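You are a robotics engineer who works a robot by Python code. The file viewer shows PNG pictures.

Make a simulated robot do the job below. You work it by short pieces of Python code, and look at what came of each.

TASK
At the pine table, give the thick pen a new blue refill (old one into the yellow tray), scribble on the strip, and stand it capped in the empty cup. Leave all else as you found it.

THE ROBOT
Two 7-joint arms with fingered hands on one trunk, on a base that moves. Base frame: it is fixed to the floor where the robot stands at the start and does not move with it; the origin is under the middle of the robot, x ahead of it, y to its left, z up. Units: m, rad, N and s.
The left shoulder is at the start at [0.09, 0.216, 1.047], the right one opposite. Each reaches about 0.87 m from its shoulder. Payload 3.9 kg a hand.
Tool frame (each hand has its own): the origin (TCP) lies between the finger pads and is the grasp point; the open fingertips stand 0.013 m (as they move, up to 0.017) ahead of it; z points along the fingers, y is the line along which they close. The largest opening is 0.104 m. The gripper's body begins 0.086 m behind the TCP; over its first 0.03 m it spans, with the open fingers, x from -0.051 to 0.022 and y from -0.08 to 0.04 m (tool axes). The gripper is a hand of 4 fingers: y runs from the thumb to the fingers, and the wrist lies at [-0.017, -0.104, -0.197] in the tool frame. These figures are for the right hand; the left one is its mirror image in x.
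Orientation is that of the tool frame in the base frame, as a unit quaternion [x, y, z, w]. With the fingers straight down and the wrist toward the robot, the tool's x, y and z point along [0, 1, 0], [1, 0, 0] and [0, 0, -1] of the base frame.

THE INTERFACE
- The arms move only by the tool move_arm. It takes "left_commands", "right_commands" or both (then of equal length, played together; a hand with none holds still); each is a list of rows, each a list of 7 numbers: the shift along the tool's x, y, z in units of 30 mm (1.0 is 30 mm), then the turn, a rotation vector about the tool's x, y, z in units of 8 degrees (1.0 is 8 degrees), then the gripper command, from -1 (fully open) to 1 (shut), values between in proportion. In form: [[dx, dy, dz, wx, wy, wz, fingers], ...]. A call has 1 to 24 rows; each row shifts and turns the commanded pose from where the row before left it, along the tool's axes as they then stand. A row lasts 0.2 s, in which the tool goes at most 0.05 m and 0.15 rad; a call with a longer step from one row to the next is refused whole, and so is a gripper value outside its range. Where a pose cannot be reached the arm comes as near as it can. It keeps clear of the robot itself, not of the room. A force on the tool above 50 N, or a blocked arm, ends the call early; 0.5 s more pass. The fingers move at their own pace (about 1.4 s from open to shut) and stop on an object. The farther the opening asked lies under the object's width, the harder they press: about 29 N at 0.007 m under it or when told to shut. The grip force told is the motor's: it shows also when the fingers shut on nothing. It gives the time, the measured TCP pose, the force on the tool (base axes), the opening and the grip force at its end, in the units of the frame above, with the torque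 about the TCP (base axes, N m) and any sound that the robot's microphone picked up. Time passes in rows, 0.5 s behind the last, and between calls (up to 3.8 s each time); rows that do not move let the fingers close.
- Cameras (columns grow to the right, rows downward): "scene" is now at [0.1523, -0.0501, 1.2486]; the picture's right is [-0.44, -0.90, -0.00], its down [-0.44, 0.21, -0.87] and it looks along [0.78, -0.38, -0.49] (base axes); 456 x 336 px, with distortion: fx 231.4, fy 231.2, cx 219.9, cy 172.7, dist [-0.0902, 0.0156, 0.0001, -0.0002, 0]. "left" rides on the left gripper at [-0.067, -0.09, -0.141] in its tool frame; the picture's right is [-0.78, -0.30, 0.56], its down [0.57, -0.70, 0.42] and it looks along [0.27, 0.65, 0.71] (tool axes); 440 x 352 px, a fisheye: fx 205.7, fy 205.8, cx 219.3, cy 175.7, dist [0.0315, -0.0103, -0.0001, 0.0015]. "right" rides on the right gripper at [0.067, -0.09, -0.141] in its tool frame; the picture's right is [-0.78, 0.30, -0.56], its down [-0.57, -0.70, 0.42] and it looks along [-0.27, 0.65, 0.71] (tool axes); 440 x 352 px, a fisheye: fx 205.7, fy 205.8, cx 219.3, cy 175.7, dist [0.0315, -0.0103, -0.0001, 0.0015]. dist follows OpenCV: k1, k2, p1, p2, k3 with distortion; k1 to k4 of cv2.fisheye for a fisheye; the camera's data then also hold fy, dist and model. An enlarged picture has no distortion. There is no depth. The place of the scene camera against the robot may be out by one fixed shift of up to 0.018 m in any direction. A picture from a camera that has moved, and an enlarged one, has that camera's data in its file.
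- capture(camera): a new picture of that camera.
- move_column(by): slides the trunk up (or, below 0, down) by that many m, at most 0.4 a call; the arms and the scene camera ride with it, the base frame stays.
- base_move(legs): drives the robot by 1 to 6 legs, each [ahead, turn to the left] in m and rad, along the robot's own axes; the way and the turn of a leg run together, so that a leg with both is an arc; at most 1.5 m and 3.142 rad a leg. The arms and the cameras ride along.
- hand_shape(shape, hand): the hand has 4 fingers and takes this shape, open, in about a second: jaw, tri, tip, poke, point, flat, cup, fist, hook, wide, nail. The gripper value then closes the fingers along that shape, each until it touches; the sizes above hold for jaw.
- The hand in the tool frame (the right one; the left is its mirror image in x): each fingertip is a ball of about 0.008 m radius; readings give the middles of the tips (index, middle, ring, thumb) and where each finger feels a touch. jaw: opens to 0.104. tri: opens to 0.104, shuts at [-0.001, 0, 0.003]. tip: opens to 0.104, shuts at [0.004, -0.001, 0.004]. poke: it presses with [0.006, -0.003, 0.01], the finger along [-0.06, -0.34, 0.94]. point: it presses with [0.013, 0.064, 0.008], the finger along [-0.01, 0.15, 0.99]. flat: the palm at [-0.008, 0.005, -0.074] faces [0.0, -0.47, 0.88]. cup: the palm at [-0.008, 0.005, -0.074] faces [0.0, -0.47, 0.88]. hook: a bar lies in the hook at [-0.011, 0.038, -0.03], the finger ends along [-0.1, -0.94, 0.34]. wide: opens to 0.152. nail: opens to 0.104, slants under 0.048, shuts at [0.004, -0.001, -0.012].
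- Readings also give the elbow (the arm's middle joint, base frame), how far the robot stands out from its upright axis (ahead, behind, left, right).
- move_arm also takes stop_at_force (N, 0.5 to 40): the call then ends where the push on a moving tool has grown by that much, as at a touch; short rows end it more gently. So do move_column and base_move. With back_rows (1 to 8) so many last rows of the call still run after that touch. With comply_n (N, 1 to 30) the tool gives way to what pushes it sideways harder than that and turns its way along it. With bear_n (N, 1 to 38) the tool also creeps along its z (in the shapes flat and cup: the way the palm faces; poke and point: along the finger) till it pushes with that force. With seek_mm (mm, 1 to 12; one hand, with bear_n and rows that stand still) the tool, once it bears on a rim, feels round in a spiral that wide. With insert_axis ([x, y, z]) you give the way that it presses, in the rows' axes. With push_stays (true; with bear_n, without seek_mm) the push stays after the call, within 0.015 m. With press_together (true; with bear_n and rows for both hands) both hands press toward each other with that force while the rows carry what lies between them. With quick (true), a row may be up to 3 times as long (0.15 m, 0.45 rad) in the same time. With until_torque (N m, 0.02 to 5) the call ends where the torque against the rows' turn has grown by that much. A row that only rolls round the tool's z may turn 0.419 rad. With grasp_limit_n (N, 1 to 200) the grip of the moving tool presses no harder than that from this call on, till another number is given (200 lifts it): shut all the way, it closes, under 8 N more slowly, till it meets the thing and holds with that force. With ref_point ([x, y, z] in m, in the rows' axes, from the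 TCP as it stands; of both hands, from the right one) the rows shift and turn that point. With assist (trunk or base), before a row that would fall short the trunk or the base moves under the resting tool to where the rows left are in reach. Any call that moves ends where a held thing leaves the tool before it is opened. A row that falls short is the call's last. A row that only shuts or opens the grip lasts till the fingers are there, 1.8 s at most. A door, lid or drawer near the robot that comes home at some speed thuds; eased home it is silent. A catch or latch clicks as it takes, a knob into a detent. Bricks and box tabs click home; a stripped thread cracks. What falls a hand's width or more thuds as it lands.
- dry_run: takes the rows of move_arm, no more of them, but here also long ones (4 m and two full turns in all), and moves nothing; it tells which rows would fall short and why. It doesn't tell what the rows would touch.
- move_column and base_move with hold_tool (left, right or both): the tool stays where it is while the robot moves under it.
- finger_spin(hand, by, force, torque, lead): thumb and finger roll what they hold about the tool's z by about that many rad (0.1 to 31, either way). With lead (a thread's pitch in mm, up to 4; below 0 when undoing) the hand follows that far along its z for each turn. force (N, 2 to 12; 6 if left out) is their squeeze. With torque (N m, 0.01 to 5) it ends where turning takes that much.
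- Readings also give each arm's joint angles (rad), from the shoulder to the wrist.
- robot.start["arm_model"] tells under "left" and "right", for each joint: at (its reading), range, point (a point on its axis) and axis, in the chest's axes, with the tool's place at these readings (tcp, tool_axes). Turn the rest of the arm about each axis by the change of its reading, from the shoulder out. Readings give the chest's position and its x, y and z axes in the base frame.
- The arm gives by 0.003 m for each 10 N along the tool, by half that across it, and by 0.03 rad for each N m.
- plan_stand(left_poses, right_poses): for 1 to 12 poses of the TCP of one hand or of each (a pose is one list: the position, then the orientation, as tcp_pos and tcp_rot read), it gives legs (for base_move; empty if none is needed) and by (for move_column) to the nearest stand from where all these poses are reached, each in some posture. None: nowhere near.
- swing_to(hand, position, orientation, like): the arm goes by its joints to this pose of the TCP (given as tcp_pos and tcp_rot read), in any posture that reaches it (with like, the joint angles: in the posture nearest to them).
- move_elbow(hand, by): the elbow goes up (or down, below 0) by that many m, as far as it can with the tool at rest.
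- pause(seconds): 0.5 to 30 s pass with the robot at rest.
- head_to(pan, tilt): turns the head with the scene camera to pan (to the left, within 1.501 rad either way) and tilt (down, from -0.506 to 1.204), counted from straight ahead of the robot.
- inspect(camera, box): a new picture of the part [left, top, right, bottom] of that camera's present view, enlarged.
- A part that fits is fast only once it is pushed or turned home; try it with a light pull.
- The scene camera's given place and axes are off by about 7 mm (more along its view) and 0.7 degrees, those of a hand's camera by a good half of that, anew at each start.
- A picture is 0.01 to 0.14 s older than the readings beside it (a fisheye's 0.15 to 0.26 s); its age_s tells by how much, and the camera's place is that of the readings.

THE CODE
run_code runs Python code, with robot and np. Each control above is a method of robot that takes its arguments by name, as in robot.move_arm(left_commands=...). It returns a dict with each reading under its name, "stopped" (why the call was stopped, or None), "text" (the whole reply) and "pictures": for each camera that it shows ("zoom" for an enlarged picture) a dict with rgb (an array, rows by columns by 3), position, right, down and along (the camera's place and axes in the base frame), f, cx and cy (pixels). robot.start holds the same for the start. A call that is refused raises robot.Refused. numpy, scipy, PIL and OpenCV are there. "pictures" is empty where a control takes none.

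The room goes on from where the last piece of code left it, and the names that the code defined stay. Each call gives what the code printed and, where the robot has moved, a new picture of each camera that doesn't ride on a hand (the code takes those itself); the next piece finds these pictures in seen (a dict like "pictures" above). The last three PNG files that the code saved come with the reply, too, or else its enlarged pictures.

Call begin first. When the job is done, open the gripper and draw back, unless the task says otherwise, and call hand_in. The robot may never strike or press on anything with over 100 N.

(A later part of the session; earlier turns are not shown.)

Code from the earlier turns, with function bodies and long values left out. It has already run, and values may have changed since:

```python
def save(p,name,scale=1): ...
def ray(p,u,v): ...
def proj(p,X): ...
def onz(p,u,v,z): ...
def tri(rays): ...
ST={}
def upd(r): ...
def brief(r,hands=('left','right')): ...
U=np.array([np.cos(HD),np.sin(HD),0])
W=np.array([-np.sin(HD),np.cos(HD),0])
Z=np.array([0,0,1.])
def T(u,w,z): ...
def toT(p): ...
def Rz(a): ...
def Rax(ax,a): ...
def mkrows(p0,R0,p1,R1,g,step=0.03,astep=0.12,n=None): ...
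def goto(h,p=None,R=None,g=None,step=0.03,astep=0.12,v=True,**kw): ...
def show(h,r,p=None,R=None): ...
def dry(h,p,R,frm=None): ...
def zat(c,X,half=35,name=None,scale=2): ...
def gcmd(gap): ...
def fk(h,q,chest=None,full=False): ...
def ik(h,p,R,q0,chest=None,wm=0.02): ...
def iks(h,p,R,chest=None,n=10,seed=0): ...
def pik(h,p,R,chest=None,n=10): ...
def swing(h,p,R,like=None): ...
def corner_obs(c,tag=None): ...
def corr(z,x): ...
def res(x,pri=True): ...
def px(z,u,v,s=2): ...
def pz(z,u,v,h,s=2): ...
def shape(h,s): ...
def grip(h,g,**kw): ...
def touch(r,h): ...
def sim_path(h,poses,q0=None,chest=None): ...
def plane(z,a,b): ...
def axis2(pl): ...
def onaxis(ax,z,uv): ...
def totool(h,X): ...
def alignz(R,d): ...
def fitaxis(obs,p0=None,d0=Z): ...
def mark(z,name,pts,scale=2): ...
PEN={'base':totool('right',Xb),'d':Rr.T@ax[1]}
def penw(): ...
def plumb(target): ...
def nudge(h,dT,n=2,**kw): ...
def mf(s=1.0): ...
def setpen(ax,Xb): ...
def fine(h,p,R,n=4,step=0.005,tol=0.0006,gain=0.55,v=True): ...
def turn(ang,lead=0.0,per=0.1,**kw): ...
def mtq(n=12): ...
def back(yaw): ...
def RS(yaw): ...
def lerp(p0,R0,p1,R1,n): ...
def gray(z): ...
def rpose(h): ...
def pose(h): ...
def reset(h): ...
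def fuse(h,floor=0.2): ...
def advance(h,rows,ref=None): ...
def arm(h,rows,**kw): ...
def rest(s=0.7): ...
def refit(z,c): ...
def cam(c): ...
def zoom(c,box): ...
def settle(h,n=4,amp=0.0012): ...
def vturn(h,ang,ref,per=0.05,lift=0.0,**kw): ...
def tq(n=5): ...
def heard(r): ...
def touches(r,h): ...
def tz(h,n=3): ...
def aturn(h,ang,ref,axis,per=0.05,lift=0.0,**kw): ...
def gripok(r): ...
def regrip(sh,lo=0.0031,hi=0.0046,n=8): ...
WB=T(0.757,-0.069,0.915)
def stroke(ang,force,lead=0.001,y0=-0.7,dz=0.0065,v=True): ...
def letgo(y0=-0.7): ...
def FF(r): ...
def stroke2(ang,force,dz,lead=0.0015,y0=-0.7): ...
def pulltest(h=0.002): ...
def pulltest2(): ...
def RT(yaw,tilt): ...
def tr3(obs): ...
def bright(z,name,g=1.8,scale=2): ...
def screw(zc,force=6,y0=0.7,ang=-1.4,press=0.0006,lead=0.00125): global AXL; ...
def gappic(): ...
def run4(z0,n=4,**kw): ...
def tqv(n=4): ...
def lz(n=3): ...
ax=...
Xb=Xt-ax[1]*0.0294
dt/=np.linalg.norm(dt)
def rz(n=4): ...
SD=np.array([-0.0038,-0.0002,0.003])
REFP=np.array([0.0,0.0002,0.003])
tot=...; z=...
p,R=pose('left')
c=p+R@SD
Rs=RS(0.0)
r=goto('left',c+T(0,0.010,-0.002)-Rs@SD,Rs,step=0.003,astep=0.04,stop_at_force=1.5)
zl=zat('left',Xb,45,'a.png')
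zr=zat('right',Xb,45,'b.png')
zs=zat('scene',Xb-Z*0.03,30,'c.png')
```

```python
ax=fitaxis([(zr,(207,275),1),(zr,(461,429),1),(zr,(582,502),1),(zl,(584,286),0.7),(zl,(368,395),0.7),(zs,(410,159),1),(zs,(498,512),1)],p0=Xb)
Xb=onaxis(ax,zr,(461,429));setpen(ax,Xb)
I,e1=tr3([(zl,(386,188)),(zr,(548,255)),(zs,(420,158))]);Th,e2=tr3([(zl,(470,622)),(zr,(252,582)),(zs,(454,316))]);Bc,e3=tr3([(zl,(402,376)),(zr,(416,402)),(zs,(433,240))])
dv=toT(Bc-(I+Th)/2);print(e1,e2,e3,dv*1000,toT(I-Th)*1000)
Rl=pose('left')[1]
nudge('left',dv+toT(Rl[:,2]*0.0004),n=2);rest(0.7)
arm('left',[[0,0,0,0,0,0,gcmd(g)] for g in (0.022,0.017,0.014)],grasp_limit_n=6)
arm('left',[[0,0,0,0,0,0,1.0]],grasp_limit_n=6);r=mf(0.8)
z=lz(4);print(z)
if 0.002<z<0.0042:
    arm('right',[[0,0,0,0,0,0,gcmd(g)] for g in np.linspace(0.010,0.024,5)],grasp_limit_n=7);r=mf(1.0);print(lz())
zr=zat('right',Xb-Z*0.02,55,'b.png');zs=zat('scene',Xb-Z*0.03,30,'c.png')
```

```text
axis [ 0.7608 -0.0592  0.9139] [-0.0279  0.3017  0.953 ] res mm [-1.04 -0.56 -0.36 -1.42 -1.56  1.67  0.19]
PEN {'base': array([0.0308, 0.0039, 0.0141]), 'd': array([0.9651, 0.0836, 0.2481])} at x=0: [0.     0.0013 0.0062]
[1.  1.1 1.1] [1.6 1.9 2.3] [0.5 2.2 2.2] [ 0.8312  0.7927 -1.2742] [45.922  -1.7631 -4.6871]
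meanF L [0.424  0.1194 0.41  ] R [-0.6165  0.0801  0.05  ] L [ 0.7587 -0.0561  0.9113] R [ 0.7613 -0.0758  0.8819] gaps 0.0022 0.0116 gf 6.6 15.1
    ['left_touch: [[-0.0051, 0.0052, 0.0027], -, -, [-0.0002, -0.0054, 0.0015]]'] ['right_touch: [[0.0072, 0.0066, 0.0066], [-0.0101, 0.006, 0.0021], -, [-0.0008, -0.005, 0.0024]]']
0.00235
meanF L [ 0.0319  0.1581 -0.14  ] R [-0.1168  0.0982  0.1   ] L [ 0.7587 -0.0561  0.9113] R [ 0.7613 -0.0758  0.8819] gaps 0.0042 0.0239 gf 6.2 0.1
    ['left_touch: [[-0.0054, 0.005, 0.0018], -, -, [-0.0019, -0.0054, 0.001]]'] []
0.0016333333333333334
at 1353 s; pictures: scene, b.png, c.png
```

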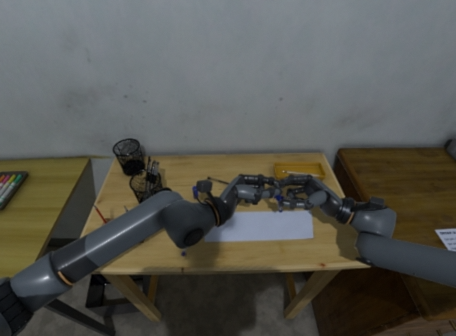

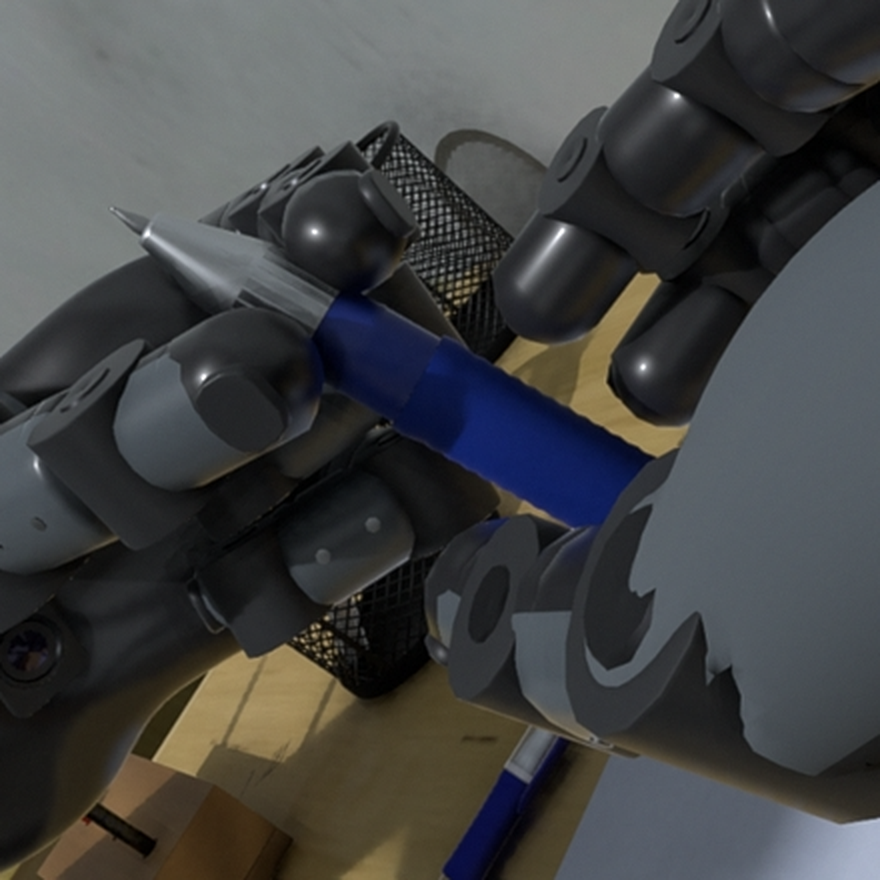

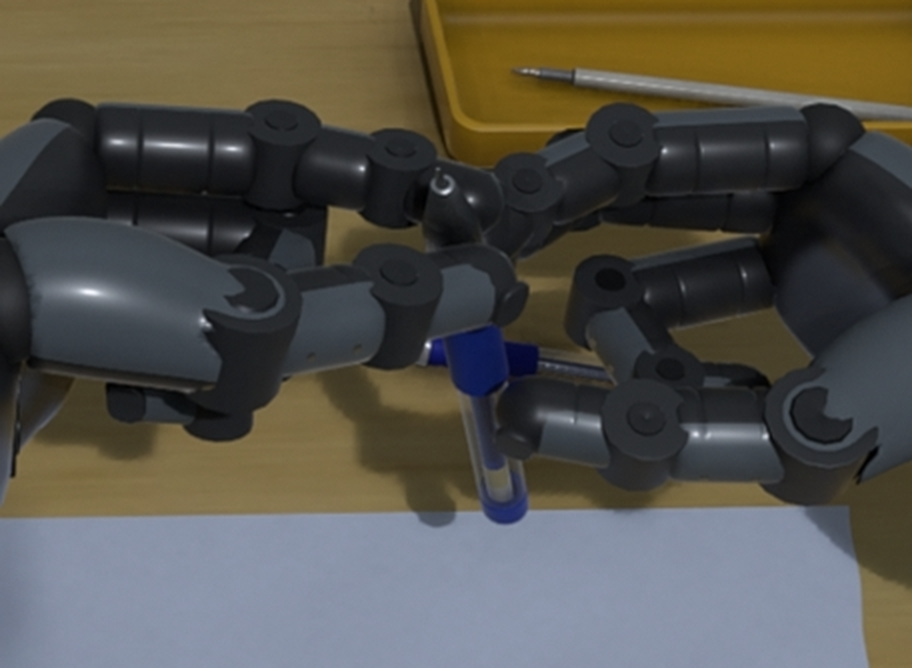

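```python
ax=fitaxis([(zr,(110,208),1),(zr,(418,380),1),(zr,(622,490),1),(zs,(438,167),1),(zs,(478,370),1),(zs,(504,507),1)],p0=Xb)
Xt=onaxis(ax,zr,(110,208));Xb=Xt-ax[1]*0.0294;setpen(ax,Xb)
def alignR(Xb,d,yaw=0.0,zc=0.0046):
    p,R=pose('right');R=Rax(d,yaw)@R
    a=np.cross(R@dt,d);R2=Rax(a,np.arcsin(np.linalg.norm(a)))@R
    p2=Xb-R2@(np.array([0,-0.0012,zc])+dt*0.032)
    print(toT(p2-p)*1000,np.degrees(np.linalg.norm(a)));return p2,R2
p2,R2=alignR(Xb,ax[1],-0.14)
print(toT(p2+R2@np.array([-0.017,-0.104,-0.197])))
goto('right',p2,R2,step=0.002,astep=0.04);rest(0.5)
arm('right',[[0,0,0,0,0,0,gcmd(g)] for g in (0.018,0.015)],grasp_limit_n=7)
arm('right',[[0,0,0,0,0,0,1.0]],grasp_limit_n=7);r=mf(0.6);rz();print(lz())
```

```text
axis [ 0.7605 -0.0559  0.9122] [-0.0643  0.2794  0.958 ] res mm [-0.07  0.17 -0.1   0.04 -0.08  0.05]
PEN {'base': array([0.031 , 0.0043, 0.0181]), 'd': array([0.972 , 0.0451, 0.2307])} at x=0: [0.     0.0029 0.0107]
[2.4592 6.5458 0.6941] 10.459616954296171
[ 0.6605 -0.2665  0.9019]
right T=[ 0.7637 -0.0693  0.8826] F=[-0.41    0.6016  0.2   ] tq=[ 0.    0.   -0.02] gap=0.0239 gf=0.1 err=[0. 0. 0.]mm 0.000rad stopped: None
    ["right joints allow a turn about the tool's z of: [3.142, -6.109]"]
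meanF L [ 0.3699 -0.0671 -0.03  ] R [-0.4554  0.0071  0.36  ] L [ 0.7588 -0.0561  0.9112] R [ 0.7636 -0.0693  0.8826] gaps 0.0036 0.0096 gf 6.1 7.0
    ['left_touch: [[-0.0055, 0.0047, 0.0014], -, -, [-0.0022, -0.0046, 0.0019]]'] ['right_touch: [[0.0082, 0.005, 0.004], [-0.0116, 0.0063, 0.004], -, [0.0007, -0.0077, 0.0048]]']
[[0.0084, 0.005, 0.0037], [-0.0114, 0.0059, 0.004], [0.0005, -0.0079, 0.0052]] 0.0045 gf 7.2 gap 0.0096 [ 0.26  0.23 -0.35]
0.0015999999999999999
at 1362 s; pictures: scene
```

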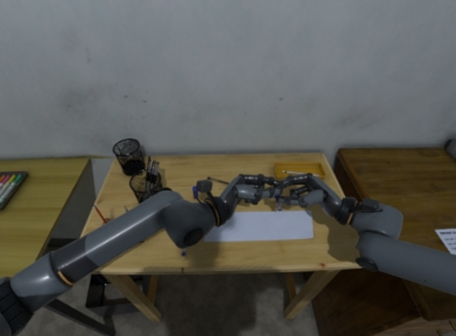

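```python
print(regrip(0.0007,lo=0.0027,hi=0.0038,n=4),lz())
for f in (11,15):
    arm('right',[[0,0,0,0,0,0,1.0]],grasp_limit_n=f);zm=rz()
    if not 0.002<zm<0.0048: break
```

```text
0 0.0007 [[nan, nan, nan], [nan, nan, nan], [nan, nan, nan]] nan
Traceback (most recent call last):
  File "code162", line 2, in <module>
    print(regrip(0.0007,lo=0.0027,hi=0.0038,n=4),lz())
          ~~~~~~^^^^^^^^^^^^^^^^^^^^^^^^^^^^^^^^
  File "code83", line 4, in regrip
    p,R=pose('right');nudge('right',toT(R[:,2]*sh),n=1);rest(0.6)
                      ~~~~~^^^^^^^^^^^^^^^^^^^^^^^^^^^^
  File "code38", line 3, in nudge
    return arm(h,[[*map(float,d/0.03),0,0,0,G[h]]]*n,**kw)
  File "code54", line 17, in arm
    r=upd(robot.move_arm(**{h+'_commands':rows},**kw));G[h]=rows[-1][6]
          ~~~~~~~~~~~~~~^^^^^^^^^^^^^^^^^^^^^^^^^^^^^
Refused: NaN is not a number from -50 to 50
at 1369 s; pictures: scene
```

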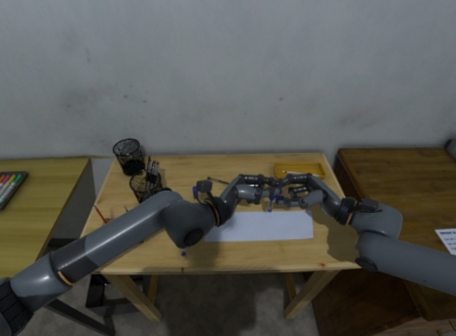

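```python
r=mf(0.5)
zl=zat('left',Xb,60,'a.png');zr=zat('right',Xb-Z*0.02,65,'b.png');zs=zat('scene',Xb-Z*0.03,30,'c.png')
```

```text
meanF L [-0.0848  0.3512 -0.45  ] R [ 0.0819 -0.1836  0.19  ] L [ 0.7588 -0.0561  0.9112] R [ 0.7637 -0.0687  0.8825] gaps 0.0038 0.0174 gf 3.0 0.2
    ['left_touch: [[-0.0044, 0.004, -0.0013], -, -, [-0.0015, -0.0037, -0.003]]'] []
at 1370 s; pictures: scene, a.png, b.png, c.png
```

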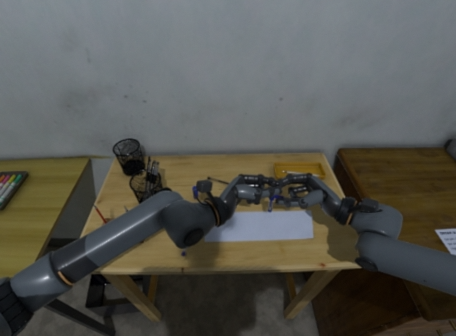

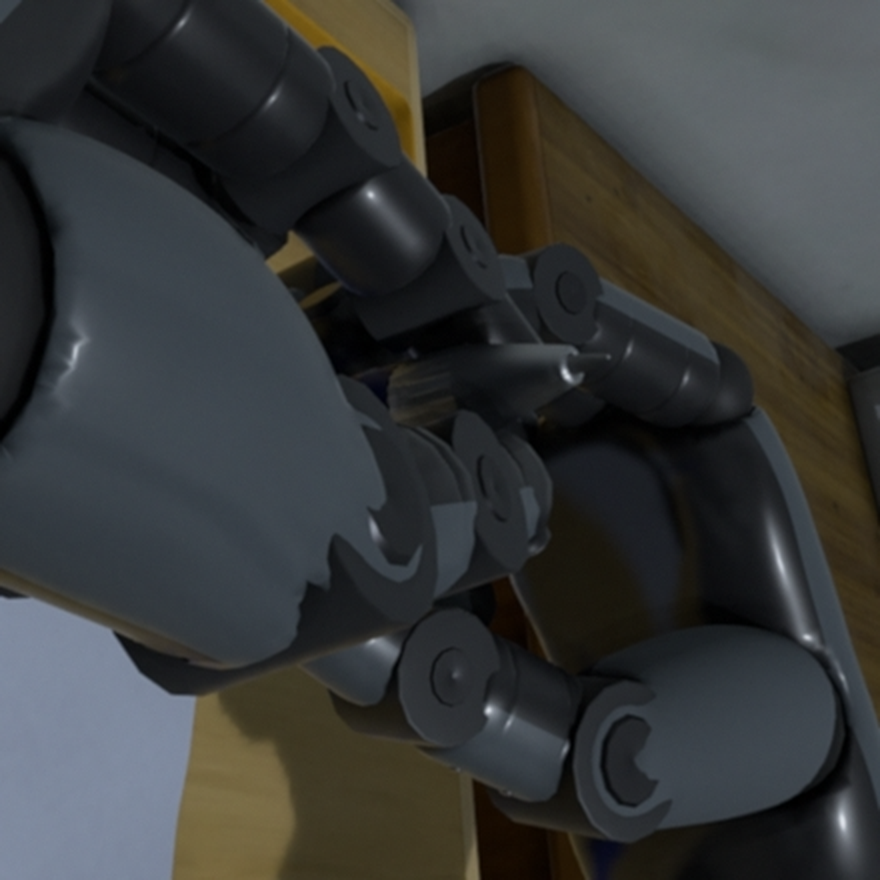

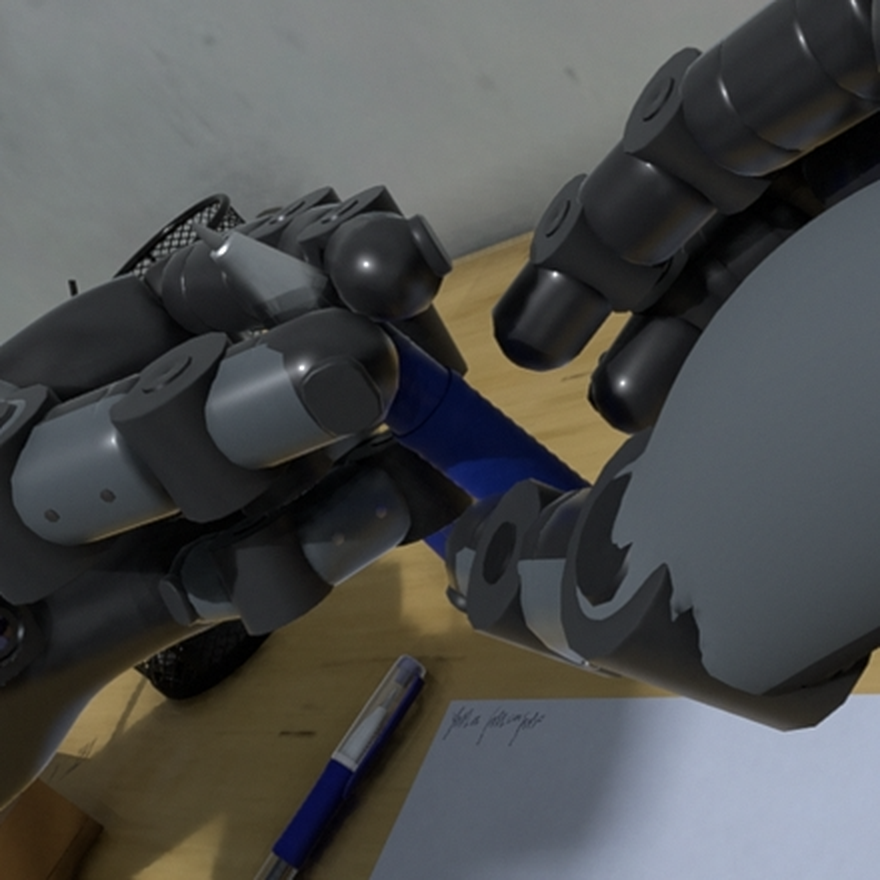

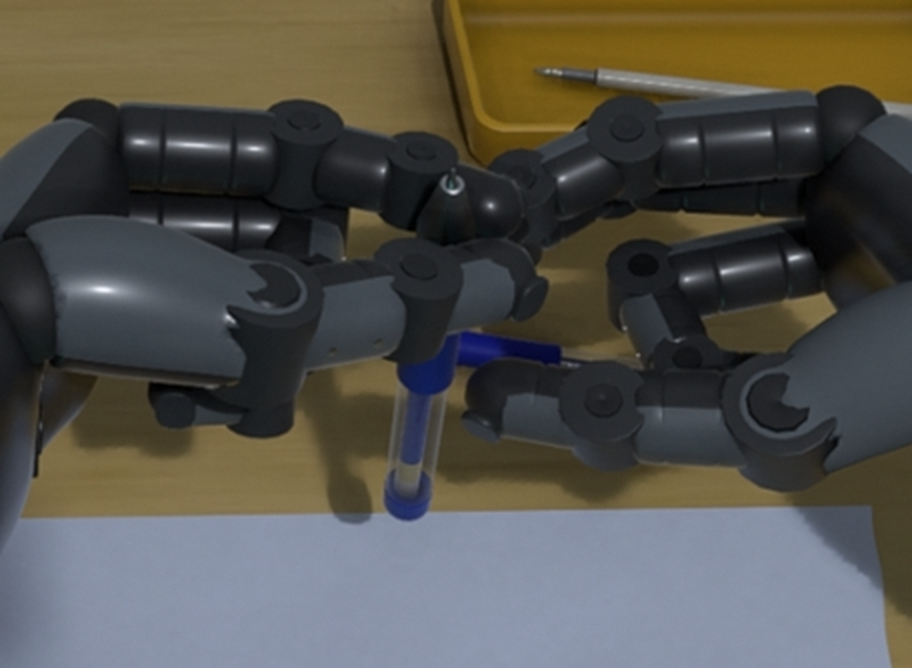

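```python
ax=fitaxis([(zr,(195,226),1),(zr,(424,402),1),(zr,(500,463),0.5),(zs,(453,168),1),(zs,(425,375),1),(zs,(408,503),1)],p0=Xb)
Xt=onaxis(ax,zr,(195,226));Xb=Xt-ax[1]*0.0294;setpen(ax,Xb)
arm('right',[[0,0,0,0,0,0,gcmd(0.028)]])
p2,R2=alignR(Xb,ax[1],0.0,zc=0.0036)
goto('right',p2,R2,step=0.004,astep=0.06);r=mf(0.6)
zr=zat('right',Xb-Z*0.02,55,'b.png');zs=zat('scene',Xb-Z*0.03,25,'c.png')
```

```text
axis [ 0.7586 -0.0489  0.9121] [-0.096   0.0897  0.9913] res mm [ 0.02 -0.07  0.1  -0.01  0.03 -0.02]
PEN {'base': array([ 0.0298, -0.0021,  0.0129]), 'd': array([ 0.9897, -0.0038, -0.1432])} at x=0: [ 0.     -0.0019  0.0173]
[-0.431  13.0129 -5.7365] 11.185767056914981
right T=[ 0.7633 -0.0557  0.8767] F=[ 0.378  -0.8229  0.1   ] tq=[-0.0031  0.0095 -0.04  ] gap=0.0249 gf=0.0 err=[-0. -0.  0.]mm 0.000rad stopped: None
    ["right joints allow a turn about the tool's z of: [1.047, -5.934]"]
meanF L [0.0922 0.2623 0.03  ] R [ 0.0944 -0.2531 -0.17  ] L [ 0.7588 -0.0561  0.9112] R [ 0.763  -0.0557  0.8768] gaps 0.0038 0.0249 gf 3.0 0.0
    ['left_touch: [[-0.0051, 0.0036, -0.0019], -, -, [-0.0023, -0.0033, -0.0033]]'] []
at 1372 s; pictures: scene, b.png, c.png
```

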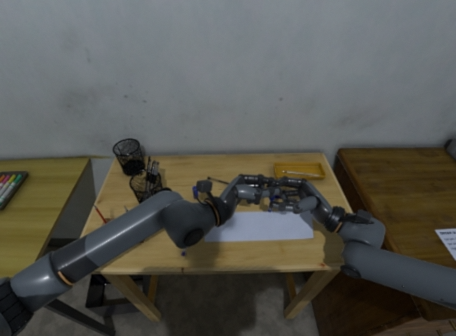

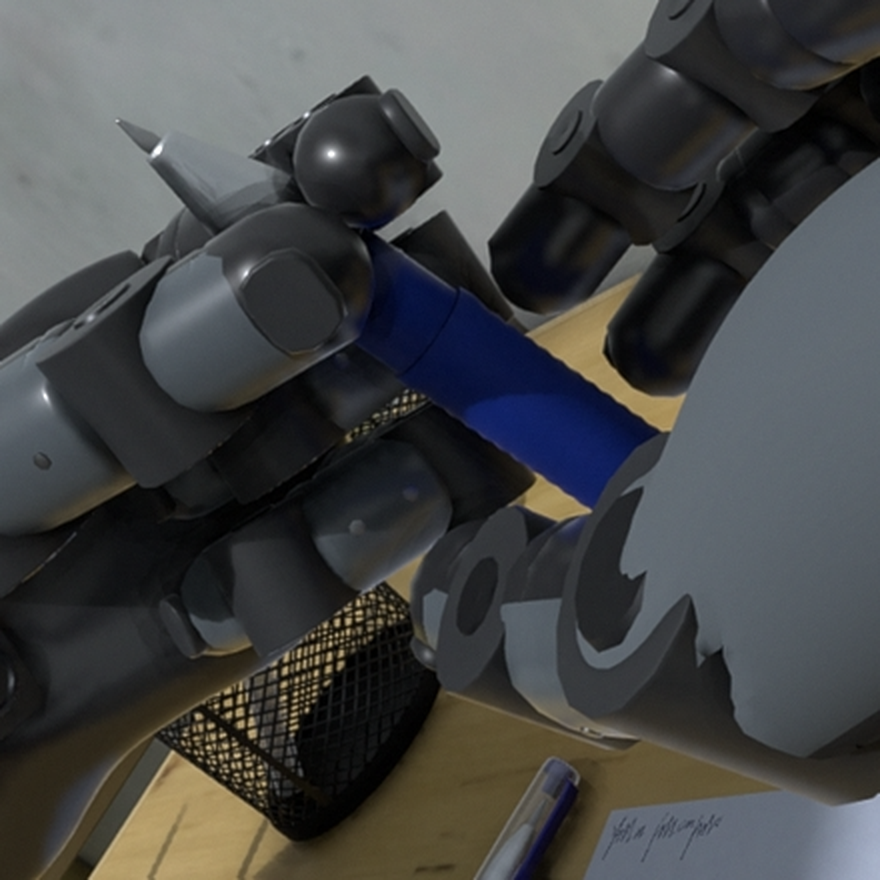

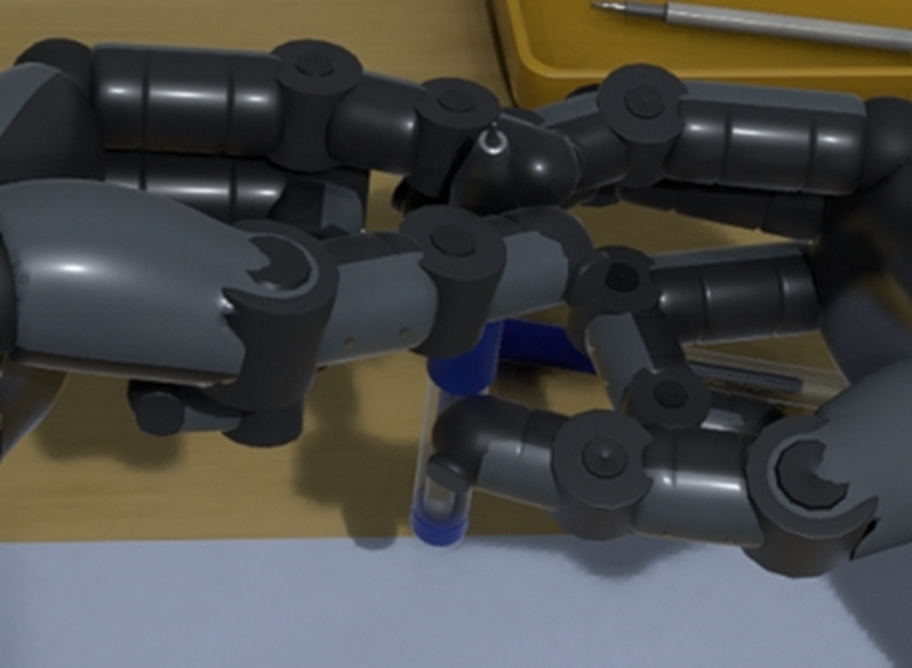

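```python
ax=fitaxis([(zr,(116,120),1),(zr,(431,332),1),(zr,(620,464),1),(zs,(494,122),1),(zs,(462,372),1),(zs,(440,527),1)],p0=Xb)
Xt=onaxis(ax,zr,(116,120));Xb=Xt-ax[1]*0.0294;setpen(ax,Xb)
p2,R2=alignR(Xb,ax[1],0.0,zc=0.0036)
goto('right',p2,R2,step=0.002,astep=0.04);rest(0.5)
arm('right',[[0,0,0,0,0,0,gcmd(g)] for g in (0.022,0.018,0.015)],grasp_limit_n=6)
arm('right',[[0,0,0,0,0,0,gcmd(0.008)]],grasp_limit_n=6);r=mf(0.6);rz();print(lz())
```

```text
axis [ 0.7619 -0.05    0.9082] [-0.0901  0.0889  0.992 ] res mm [ 0.08 -0.19  0.11  0.07 -0.16  0.09]
PEN {'base': array([0.0337, 0.003 , 0.0045]), 'd': array([0.9982, 0.0363, 0.0484])} at x=0: [0.     0.0018 0.0028]
[ 2.833  -0.5579  2.1489] 0.3771721925991617
right T=[ 0.7658 -0.0563  0.879 ] F=[ 0.4741 -0.1589  0.3   ] tq=[-0.0316  0.0317 -0.01  ] gap=0.0249 gf=0.1 err=[-0. -0. -0.]mm 0.000rad stopped: None
    ["right joints allow a turn about the tool's z of: [1.047, -5.934]"]
meanF L [ 0.5847 -0.1749  0.42  ] R [-0.7576  0.7603 -0.45  ] L [ 0.7588 -0.0561  0.9112] R [ 0.7661 -0.0564  0.8789] gaps 0.0019 0.0116 gf 4.2 6.2
    ['left_touch: [[-0.0051, 0.005, -0.0042], -, -, [-0.0026, -0.0029, -0.0059]]'] ['right_touch: [[0.0079, 0.0059, 0.0042], [-0.0112, 0.0075, 0.003], -, [0.0001, -0.0055, 0.0019]]']
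[[0.0081, 0.0058, 0.0042], [-0.0112, 0.0071, 0.0032], [-0.0002, -0.0058, 0.0021]] 0.0029 gf 5.8 gap 0.0116 [ 0.25 -0.08  0.04]
nan
at 1380 s; pictures: scene
```

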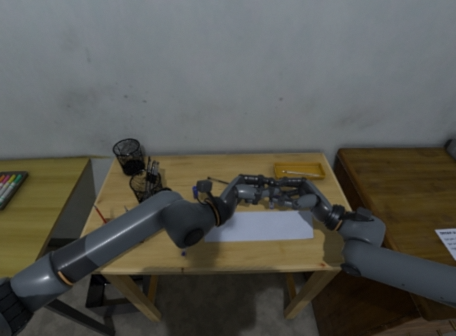

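```python
arm('left',[[0,0,0,0,0,0,gcmd(g)] for g in (0.004,0.008,0.012,0.016,0.02,0.03)],grasp_limit_n=6);r=mf(0.6);rz()
for f in (10,14):
    arm('right',[[0,0,0,0,0,0,1.0]],grasp_limit_n=f);zm=rz()
    if not 0.002<zm<0.0048: break
rest(3);rz()
zl=zat('left',Xb,45,'a.png');zr=zat('right',Xb,45,'b.png');zs=zat('scene',Xb-Z*0.03,30,'c.png')
```

```text
meanF L [-0.2309 -0.0028 -0.46  ] R [-0.1956  0.2407 -0.01  ] L [ 0.7588 -0.0561  0.9112] R [ 0.7661 -0.0564  0.8789] gaps 0.0282 0.0118 gf 0.0 6.1
    [] ['right_touch: [[0.0083, 0.0073, 0.0044], [-0.0113, 0.0069, 0.0036], -, [0.0005, -0.006, 0.0019]]']
[[0.0077, 0.007, 0.0043], [-0.0108, 0.007, 0.0039], [0.0, -0.006, 0.0016]] 0.0029 gf 5.9 gap 0.0118 [ 0.13 -0.04 -0.05]
[[0.0078, 0.0068, 0.004], [-0.0108, 0.0072, 0.0037], [0.0003, -0.0059, 0.0024]] 0.0031 gf 9.8 gap 0.0106 [ 0.04  0.14 -0.2 ]
[[0.0078, 0.007, 0.0044], [-0.0112, 0.0068, 0.003], [0.0002, -0.0053, 0.0016]] 0.0027 gf 13.7 gap 0.0101 [-0.03  0.19 -0.15]
[[0.0077, 0.0069, 0.0042], [-0.0106, 0.007, 0.0033], [-0.0004, -0.0052, 0.0019]] 0.0028 gf 14.2 gap 0.0101 [ 0.14 -0.34  0.24]
at 1396 s; pictures: scene, a.png, b.png, c.png
```

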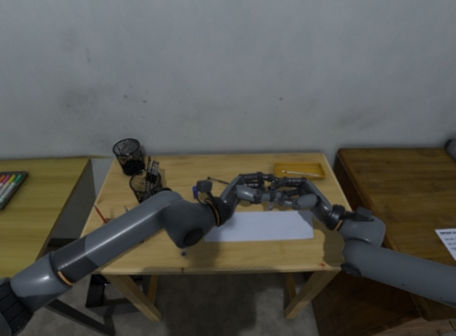

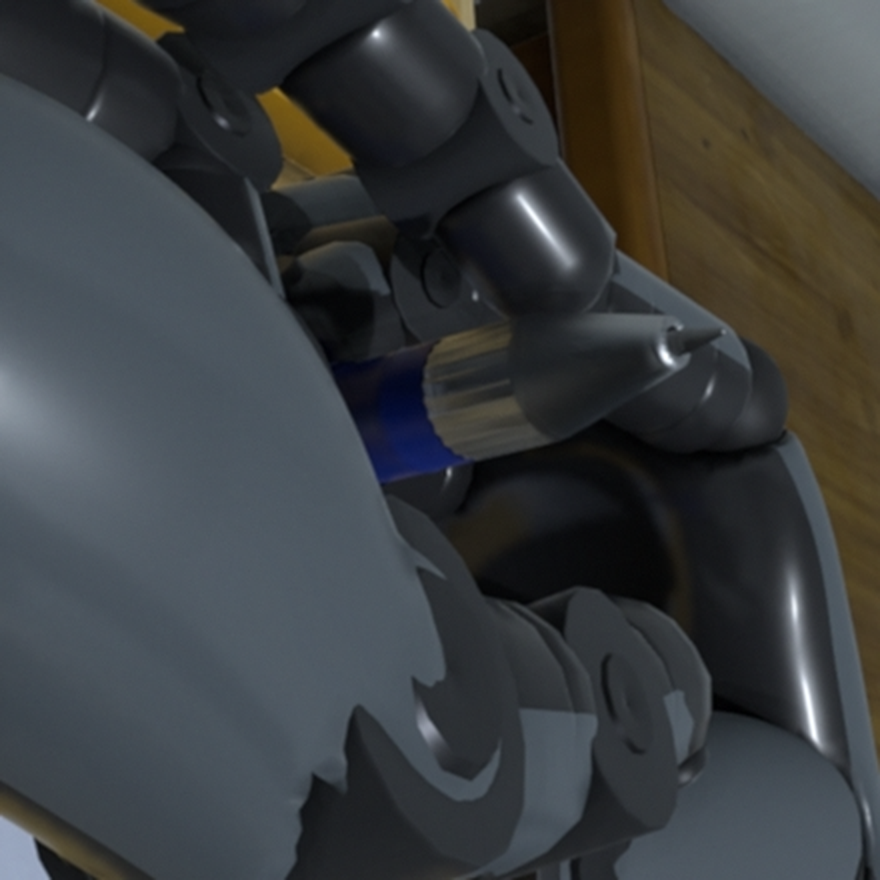

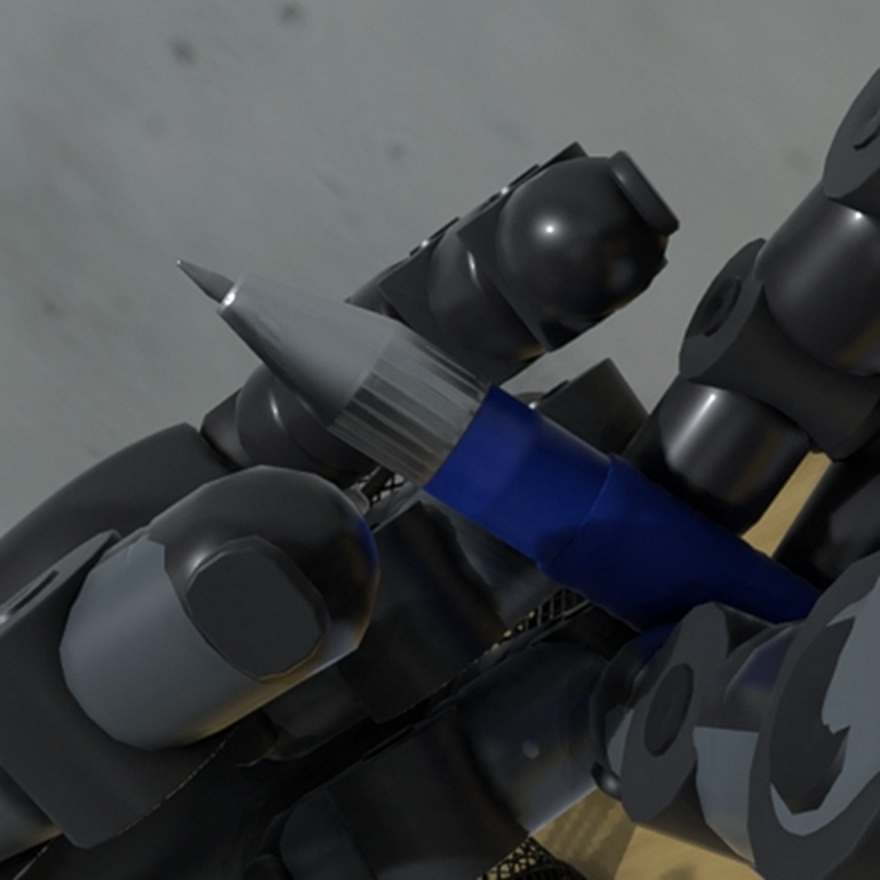

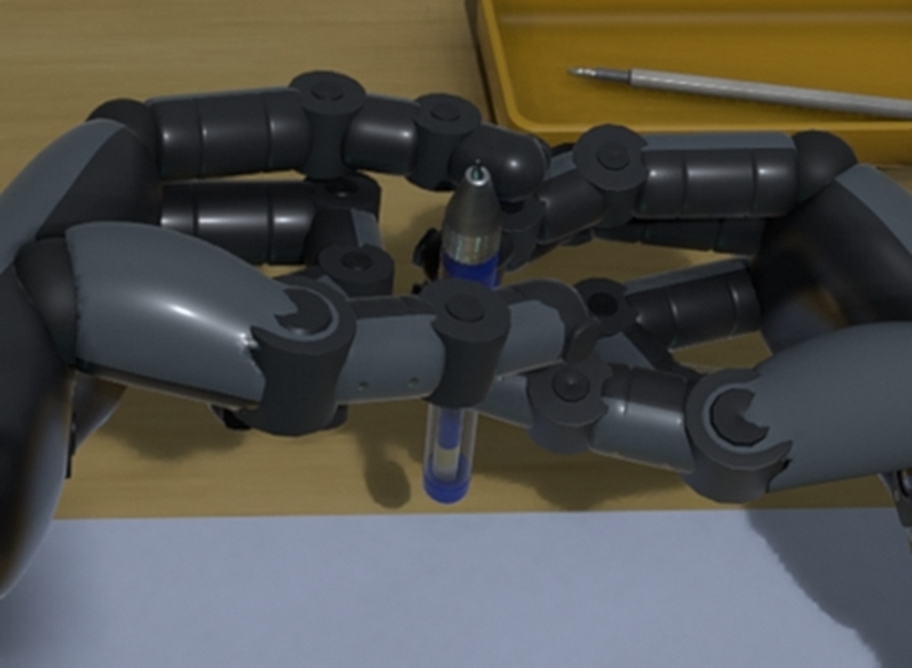

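```python
ax=fitaxis([(zr,(178,261),1),(zr,(459,436),1),(zr,(576,510),1),(zl,(723,332),0.7),(zl,(450,401),0.7),(zs,(478,160),1),(zs,(447,487),1)],p0=Xb)
Xb=onaxis(ax,zr,(459,436));setpen(ax,Xb)
p,R=pose('left');goto('left',p-R[:,2]*0.04,R,step=0.01)
p,R=pose('right');d=R@PEN['d'];a=np.cross(d,Z);R2=Rax(a,np.arcsin(np.linalg.norm(a)))@R
yaw=np.arctan2(R2[:,1]@W,R2[:,1]@U);print('yaw',yaw)
R2=Rz(-0.3-yaw)@R2;p2=WB-R2@PEN['base']
dry('right',p2,R2)
r=goto('right',p2,R2,step=0.005,astep=0.05);print(r['right_joint angles'],toT(np.array(r['right_elbow'])));settle('right',2);rz()
Xb,d=penw();Rs=RS(0.05);pS=Xb+Z*0.0048-Rs@SD+T(0.001,0,0)
r=goto('left',pS-Rs[:,2]*0.01,Rs,step=0.01);r=goto('left',pS,Rs,step=0.003,stop_at_force=2);r=mf(0.8)
zl=zat('left',Xb,45,'a.png');zr=zat('right',Xb,45,'b.png');zs=zat('scene',Xb-Z*0.03,30,'c.png')
```

```text
axis [ 0.7614 -0.0481  0.9104] [-0.1098  0.116   0.9872] res mm [ 0.18  0.08  0.12  0.16  0.49 -0.34 -0.06]
PEN {'base': array([ 0.0318, -0.0008,  0.0071]), 'd': array([0.997 , 0.0102, 0.0768])} at x=0: [ 0.     -0.0011  0.0046]
left T=[ 0.7588 -0.0161  0.9111] F=[ 0.7903 -0.1595 -0.1   ] tq=[-0.0094  0.0285 -0.06  ] gap=0.0282 gf=0.1 err=[ 0.  0. -0.]mm 0.000rad stopped: None
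    ["left joints allow a turn about the tool's z of: [2.793, -6.283]"]
yaw 0.0085199268517981
every row is in reach
right fingertips at the last pose, as now bent (base frame): [[0.706, -0.313, 0.891], [0.707, -0.312, 0.872], [0.657, -0.355, 0.848], [0.688, -0.299, 0.883]]
right T=[ 0.7567 -0.0737  0.8827] F=[ 0.9487 -0.0017 -0.3   ] tq=[ 0.0127  0.0253 -0.01  ] gap=0.0101 gf=14.3 err=[0. 0. 0.]mm 0.000rad stopped: None
    ["right joints allow a turn about the tool's z of: [0.0, -6.109]", 'right_touch: [[0.0081, 0.0081, 0.004], [-0.011, 0.0071, 0.0027], -, [0.0, -0.0045, 0.0016]]']
[-0.18, 1.038, -0.518, 2.204, 1.239, 0.265, 1.103] [ 0.3099 -0.4     0.9588]
[[0.0078, 0.0069, 0.0031], [-0.0112, 0.0072, 0.0032], [-0.0003, -0.0052, 0.0023]] 0.0027 gf 14.2 gap 0.0101 [ 0.09 -0.09 -0.11]
left T=[ 0.7566 -0.056   0.9159] F=[-0.0949 -0.0315 -0.9   ] tq=[ 0.0316 -0.0001  0.03  ] gap=0.0282 gf=0.0 err=[-0. -0.  0.]mm 0.000rad stopped: None
    ["left joints allow a turn about the tool's z of: [2.793, -6.283]"]
left T=[ 0.7571 -0.0659  0.9159] F=[ 0.4112  0.0309 -0.2   ] tq=[ 0.0127  0.0253 -0.01  ] gap=0.0282 gf=0.2 err=[-0. -0.  0.]mm 0.000rad stopped: None
    ["left joints allow a turn about the tool's z of: [2.793, -4.189]"]
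meanF L [-0.0856 -0.1232 -0.24  ] R [-0.076  -0.0568  0.11  ] L [ 0.7572 -0.0658  0.9159] R [ 0.7568 -0.0736  0.8825] gaps 0.0282 0.0101 gf 0.0 14.3
    [] ['right_touch: [[0.0076, 0.008, 0.0041], [-0.0109, 0.007, 0.0031], -, [0.0003, -0.0049, 0.0018]]']
at 1407 s; pictures: scene, a.png, b.png, c.png
```

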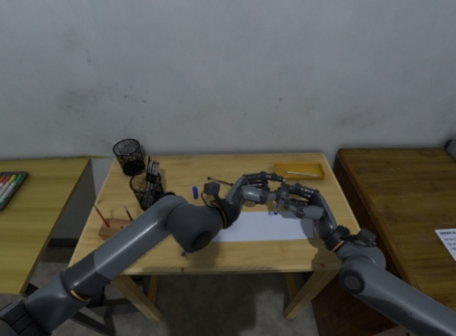

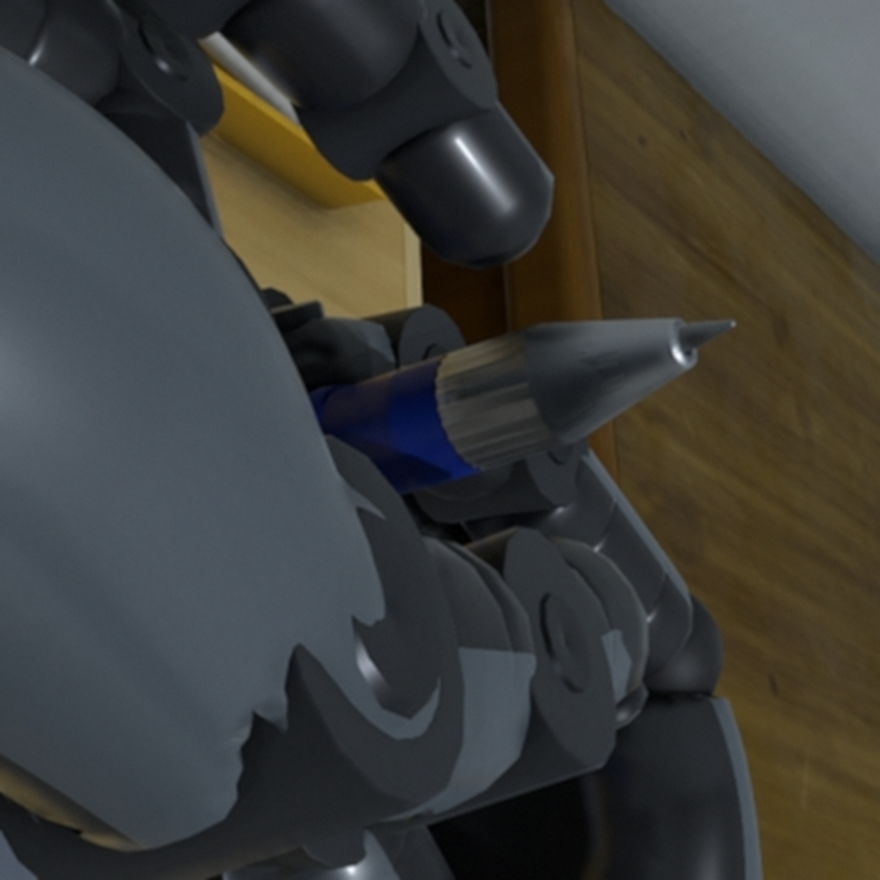

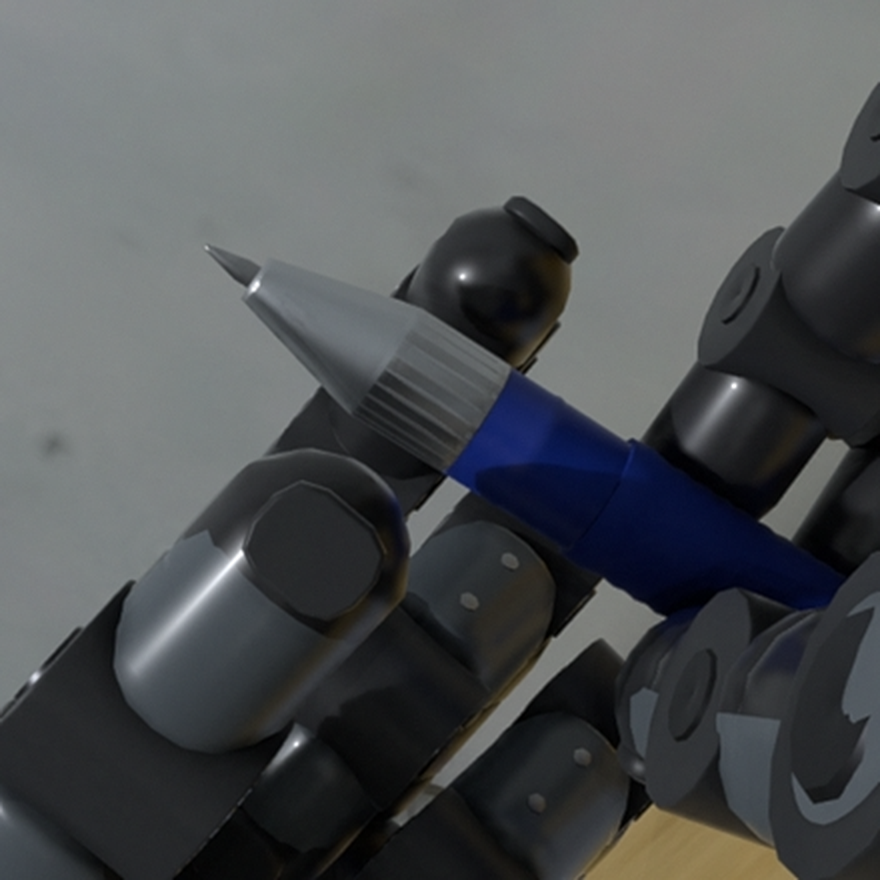

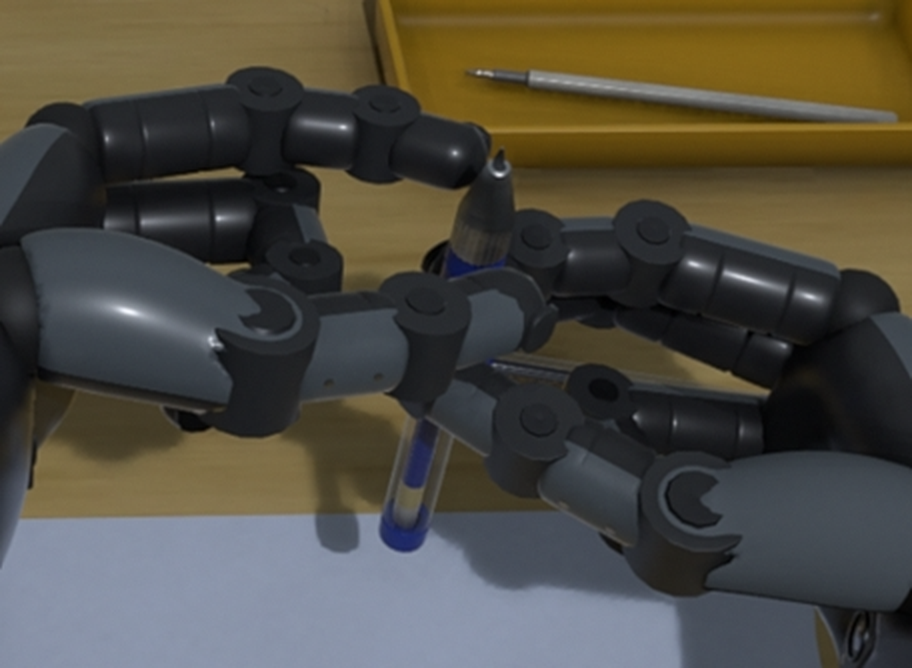

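```python
ax=fitaxis([(zr,(205,246),1),(zr,(479,421),1),(zr,(600,495),1),(zl,(735,323),0.7),(zl,(462,412),0.7),(zs,(501,149),1),(zs,(402,535),1)],p0=Xb)
Xb=onaxis(ax,zr,(479,421));setpen(ax,Xb)
I,e1=tr3([(zl,(475,190)),(zr,(492,283)),(zs,(450,154))]);Th,e2=tr3([(zl,(558,625)),(zr,(312,547)),(zs,(505,307))]);Bc,e3=tr3([(zl,(507,396)),(zr,(433,390)),(zs,(481,236))])
dv=toT(Bc-(I+Th)/2);print(e1,e2,e3,dv*1000,toT(I-Th)*1000)
Rl=pose('left')[1]
nudge('left',dv+toT(Rl[:,2]*0.0003),n=2);rest(0.7)
for k in range(5):
    arm('left',[[0,0,0,0,0,0,gcmd(g)] for g in (0.017,0.014)],grasp_limit_n=6)
    arm('left',[[0,0,0,0,0,0,gcmd(0.003)]],grasp_limit_n=6);rest(0.5)
    z=lz(6);F=FF(ST);print(k,round(z,4),F.round(2),touch(upd(robot.pause(seconds=0.5)),'left'))
    if np.isnan(z): break
    if 0.0030<z<0.0037 and np.linalg.norm(F[:2])<0.7: print('ok');break
    arm('left',[[0,0,0,0,0,0,gcmd(g)] for g in (0.010,0.014,0.02)])
    sh=float(np.clip((z-0.00335)*0.9,-0.0012,0.0012))
    nudge('left',toT(Rl[:,2]*sh)+np.array([np.clip(F[0]*0.001,-0.001,0.001),0,0]),n=1);rest(0.6)
rz()
```

```text
axis [ 0.7577 -0.0701  0.9148] [0.0076 0.0064 1.    ] res mm [-0.2   0.04 -0.11 -0.25 -0.26  0.36  0.04]
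PEN {'base': array([0.0308, 0.0001, 0.006 ]), 'd': array([0.9963, 0.0155, 0.0843])} at x=0: [ 0.     -0.0004  0.0034]
[1.3 0.8 0.6] [2.1 1.2 1. ] [1.8 0.5 1.6] [ 0.2363 -1.476  -1.5843] [45.3578  1.7574 -4.1573]
0 0.0027 [-0.06  0.14  0.06] ['left_touch: [[-0.0057, 0.0056, 0.0049], -, -, [-0.0017, -0.0066, 0.0024]]']
1 0.003 [-0.67  0.01  0.  ] ['left_touch: [[-0.0056, 0.0052, 0.0037], -, -, [-0.0023, -0.0064, 0.0023]]']
2 0.0031 [-0.27 -0.39  0.29] ['left_touch: [[-0.0059, 0.0056, 0.0043], -, -, [-0.0022, -0.0061, 0.0025]]']
ok
[[0.0077, 0.0064, 0.0031], [-0.0112, 0.0069, 0.0042], [0.0001, -0.0058, 0.002]] 0.0028 gf 13.6 gap 0.0095 [-0.04 -0.49  0.25]
at 1434 s; pictures: scene
```

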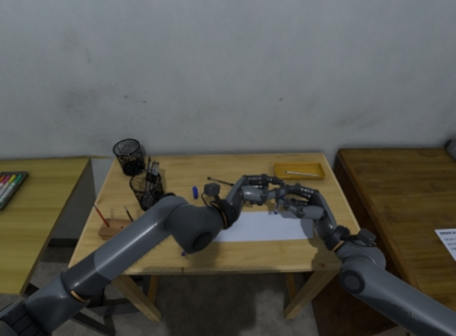

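```python
def st_(r):
    tl=touches(r,'left');tr_=touches(r,'right');t=(r['right_torque'][2]-r['left_torque'][2])/2
    z=np.nan if tl[0] is None or tl[3] is None else (tl[0][2]+tl[3][2])/2
    print(f"t={r['time']} tq {t:.3f} (L {r['left_torque'][2]} R {r['right_torque'][2]}) lz {z:.4f} gf {r['left_grip_force']} F {toT(np.array(r['left_contact_force'])-np.array(r['right_contact_force']))/2}",tl,tr_);return t,z
d=penw()[1];REFP=np.array([0.0,0.0003,0.003])
r=aturn('left',-0.16,np.array([-0.004,-0.0003,0.0031]),d,per=0.08,grasp_limit_n=18);t,z=st_(r)
for k in range(3):
    if t<-0.075 or not 0.001<z<0.005: break
    r=aturn('right',0.16,REFP,d,per=0.08);t,z=st_(r)
r=arm('left',[[0,0,0,0,0,0,gcmd(0.03)]],grasp_limit_n=6);r=mf(0.6);rz()
zl=zat('left',Xb,45,'a.png');zr=zat('right',Xb,45,'b.png');zs=zat('scene',Xb-Z*0.03,30,'c.png')
```

```text
t=1435.1 tq 0.005 (L -0.01 R 0.0) lz nan gf 8.0 F [-0.8217  0.2544  1.5   ] [None, None, None, None] [[0.0073, 0.007, 0.0028], [-0.0111, 0.007, 0.0035], None, [-0.0001, -0.0059, 0.0031]]
meanF L [ 0.0433 -0.544   0.41  ] R [-0.2338  0.1332 -0.33  ] L [ 0.757  -0.0664  0.9145] R [ 0.7568 -0.0736  0.8825] gaps 0.0304 0.0097 gf 0.1 14.0
    [] ['right_touch: [[0.0079, 0.0069, 0.0033], [-0.0114, 0.0055, 0.0034], -, [0.0006, -0.0044, 0.0013]]']
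[[0.008, 0.0068, 0.0027], [-0.0112, 0.0059, 0.0032], [-0.0, -0.0046, 0.0018]] 0.0024 gf 14.0 gap 0.0097 [-0.31  0.2   0.15]
at 1439 s; pictures: scene, a.png, b.png, c.png
```

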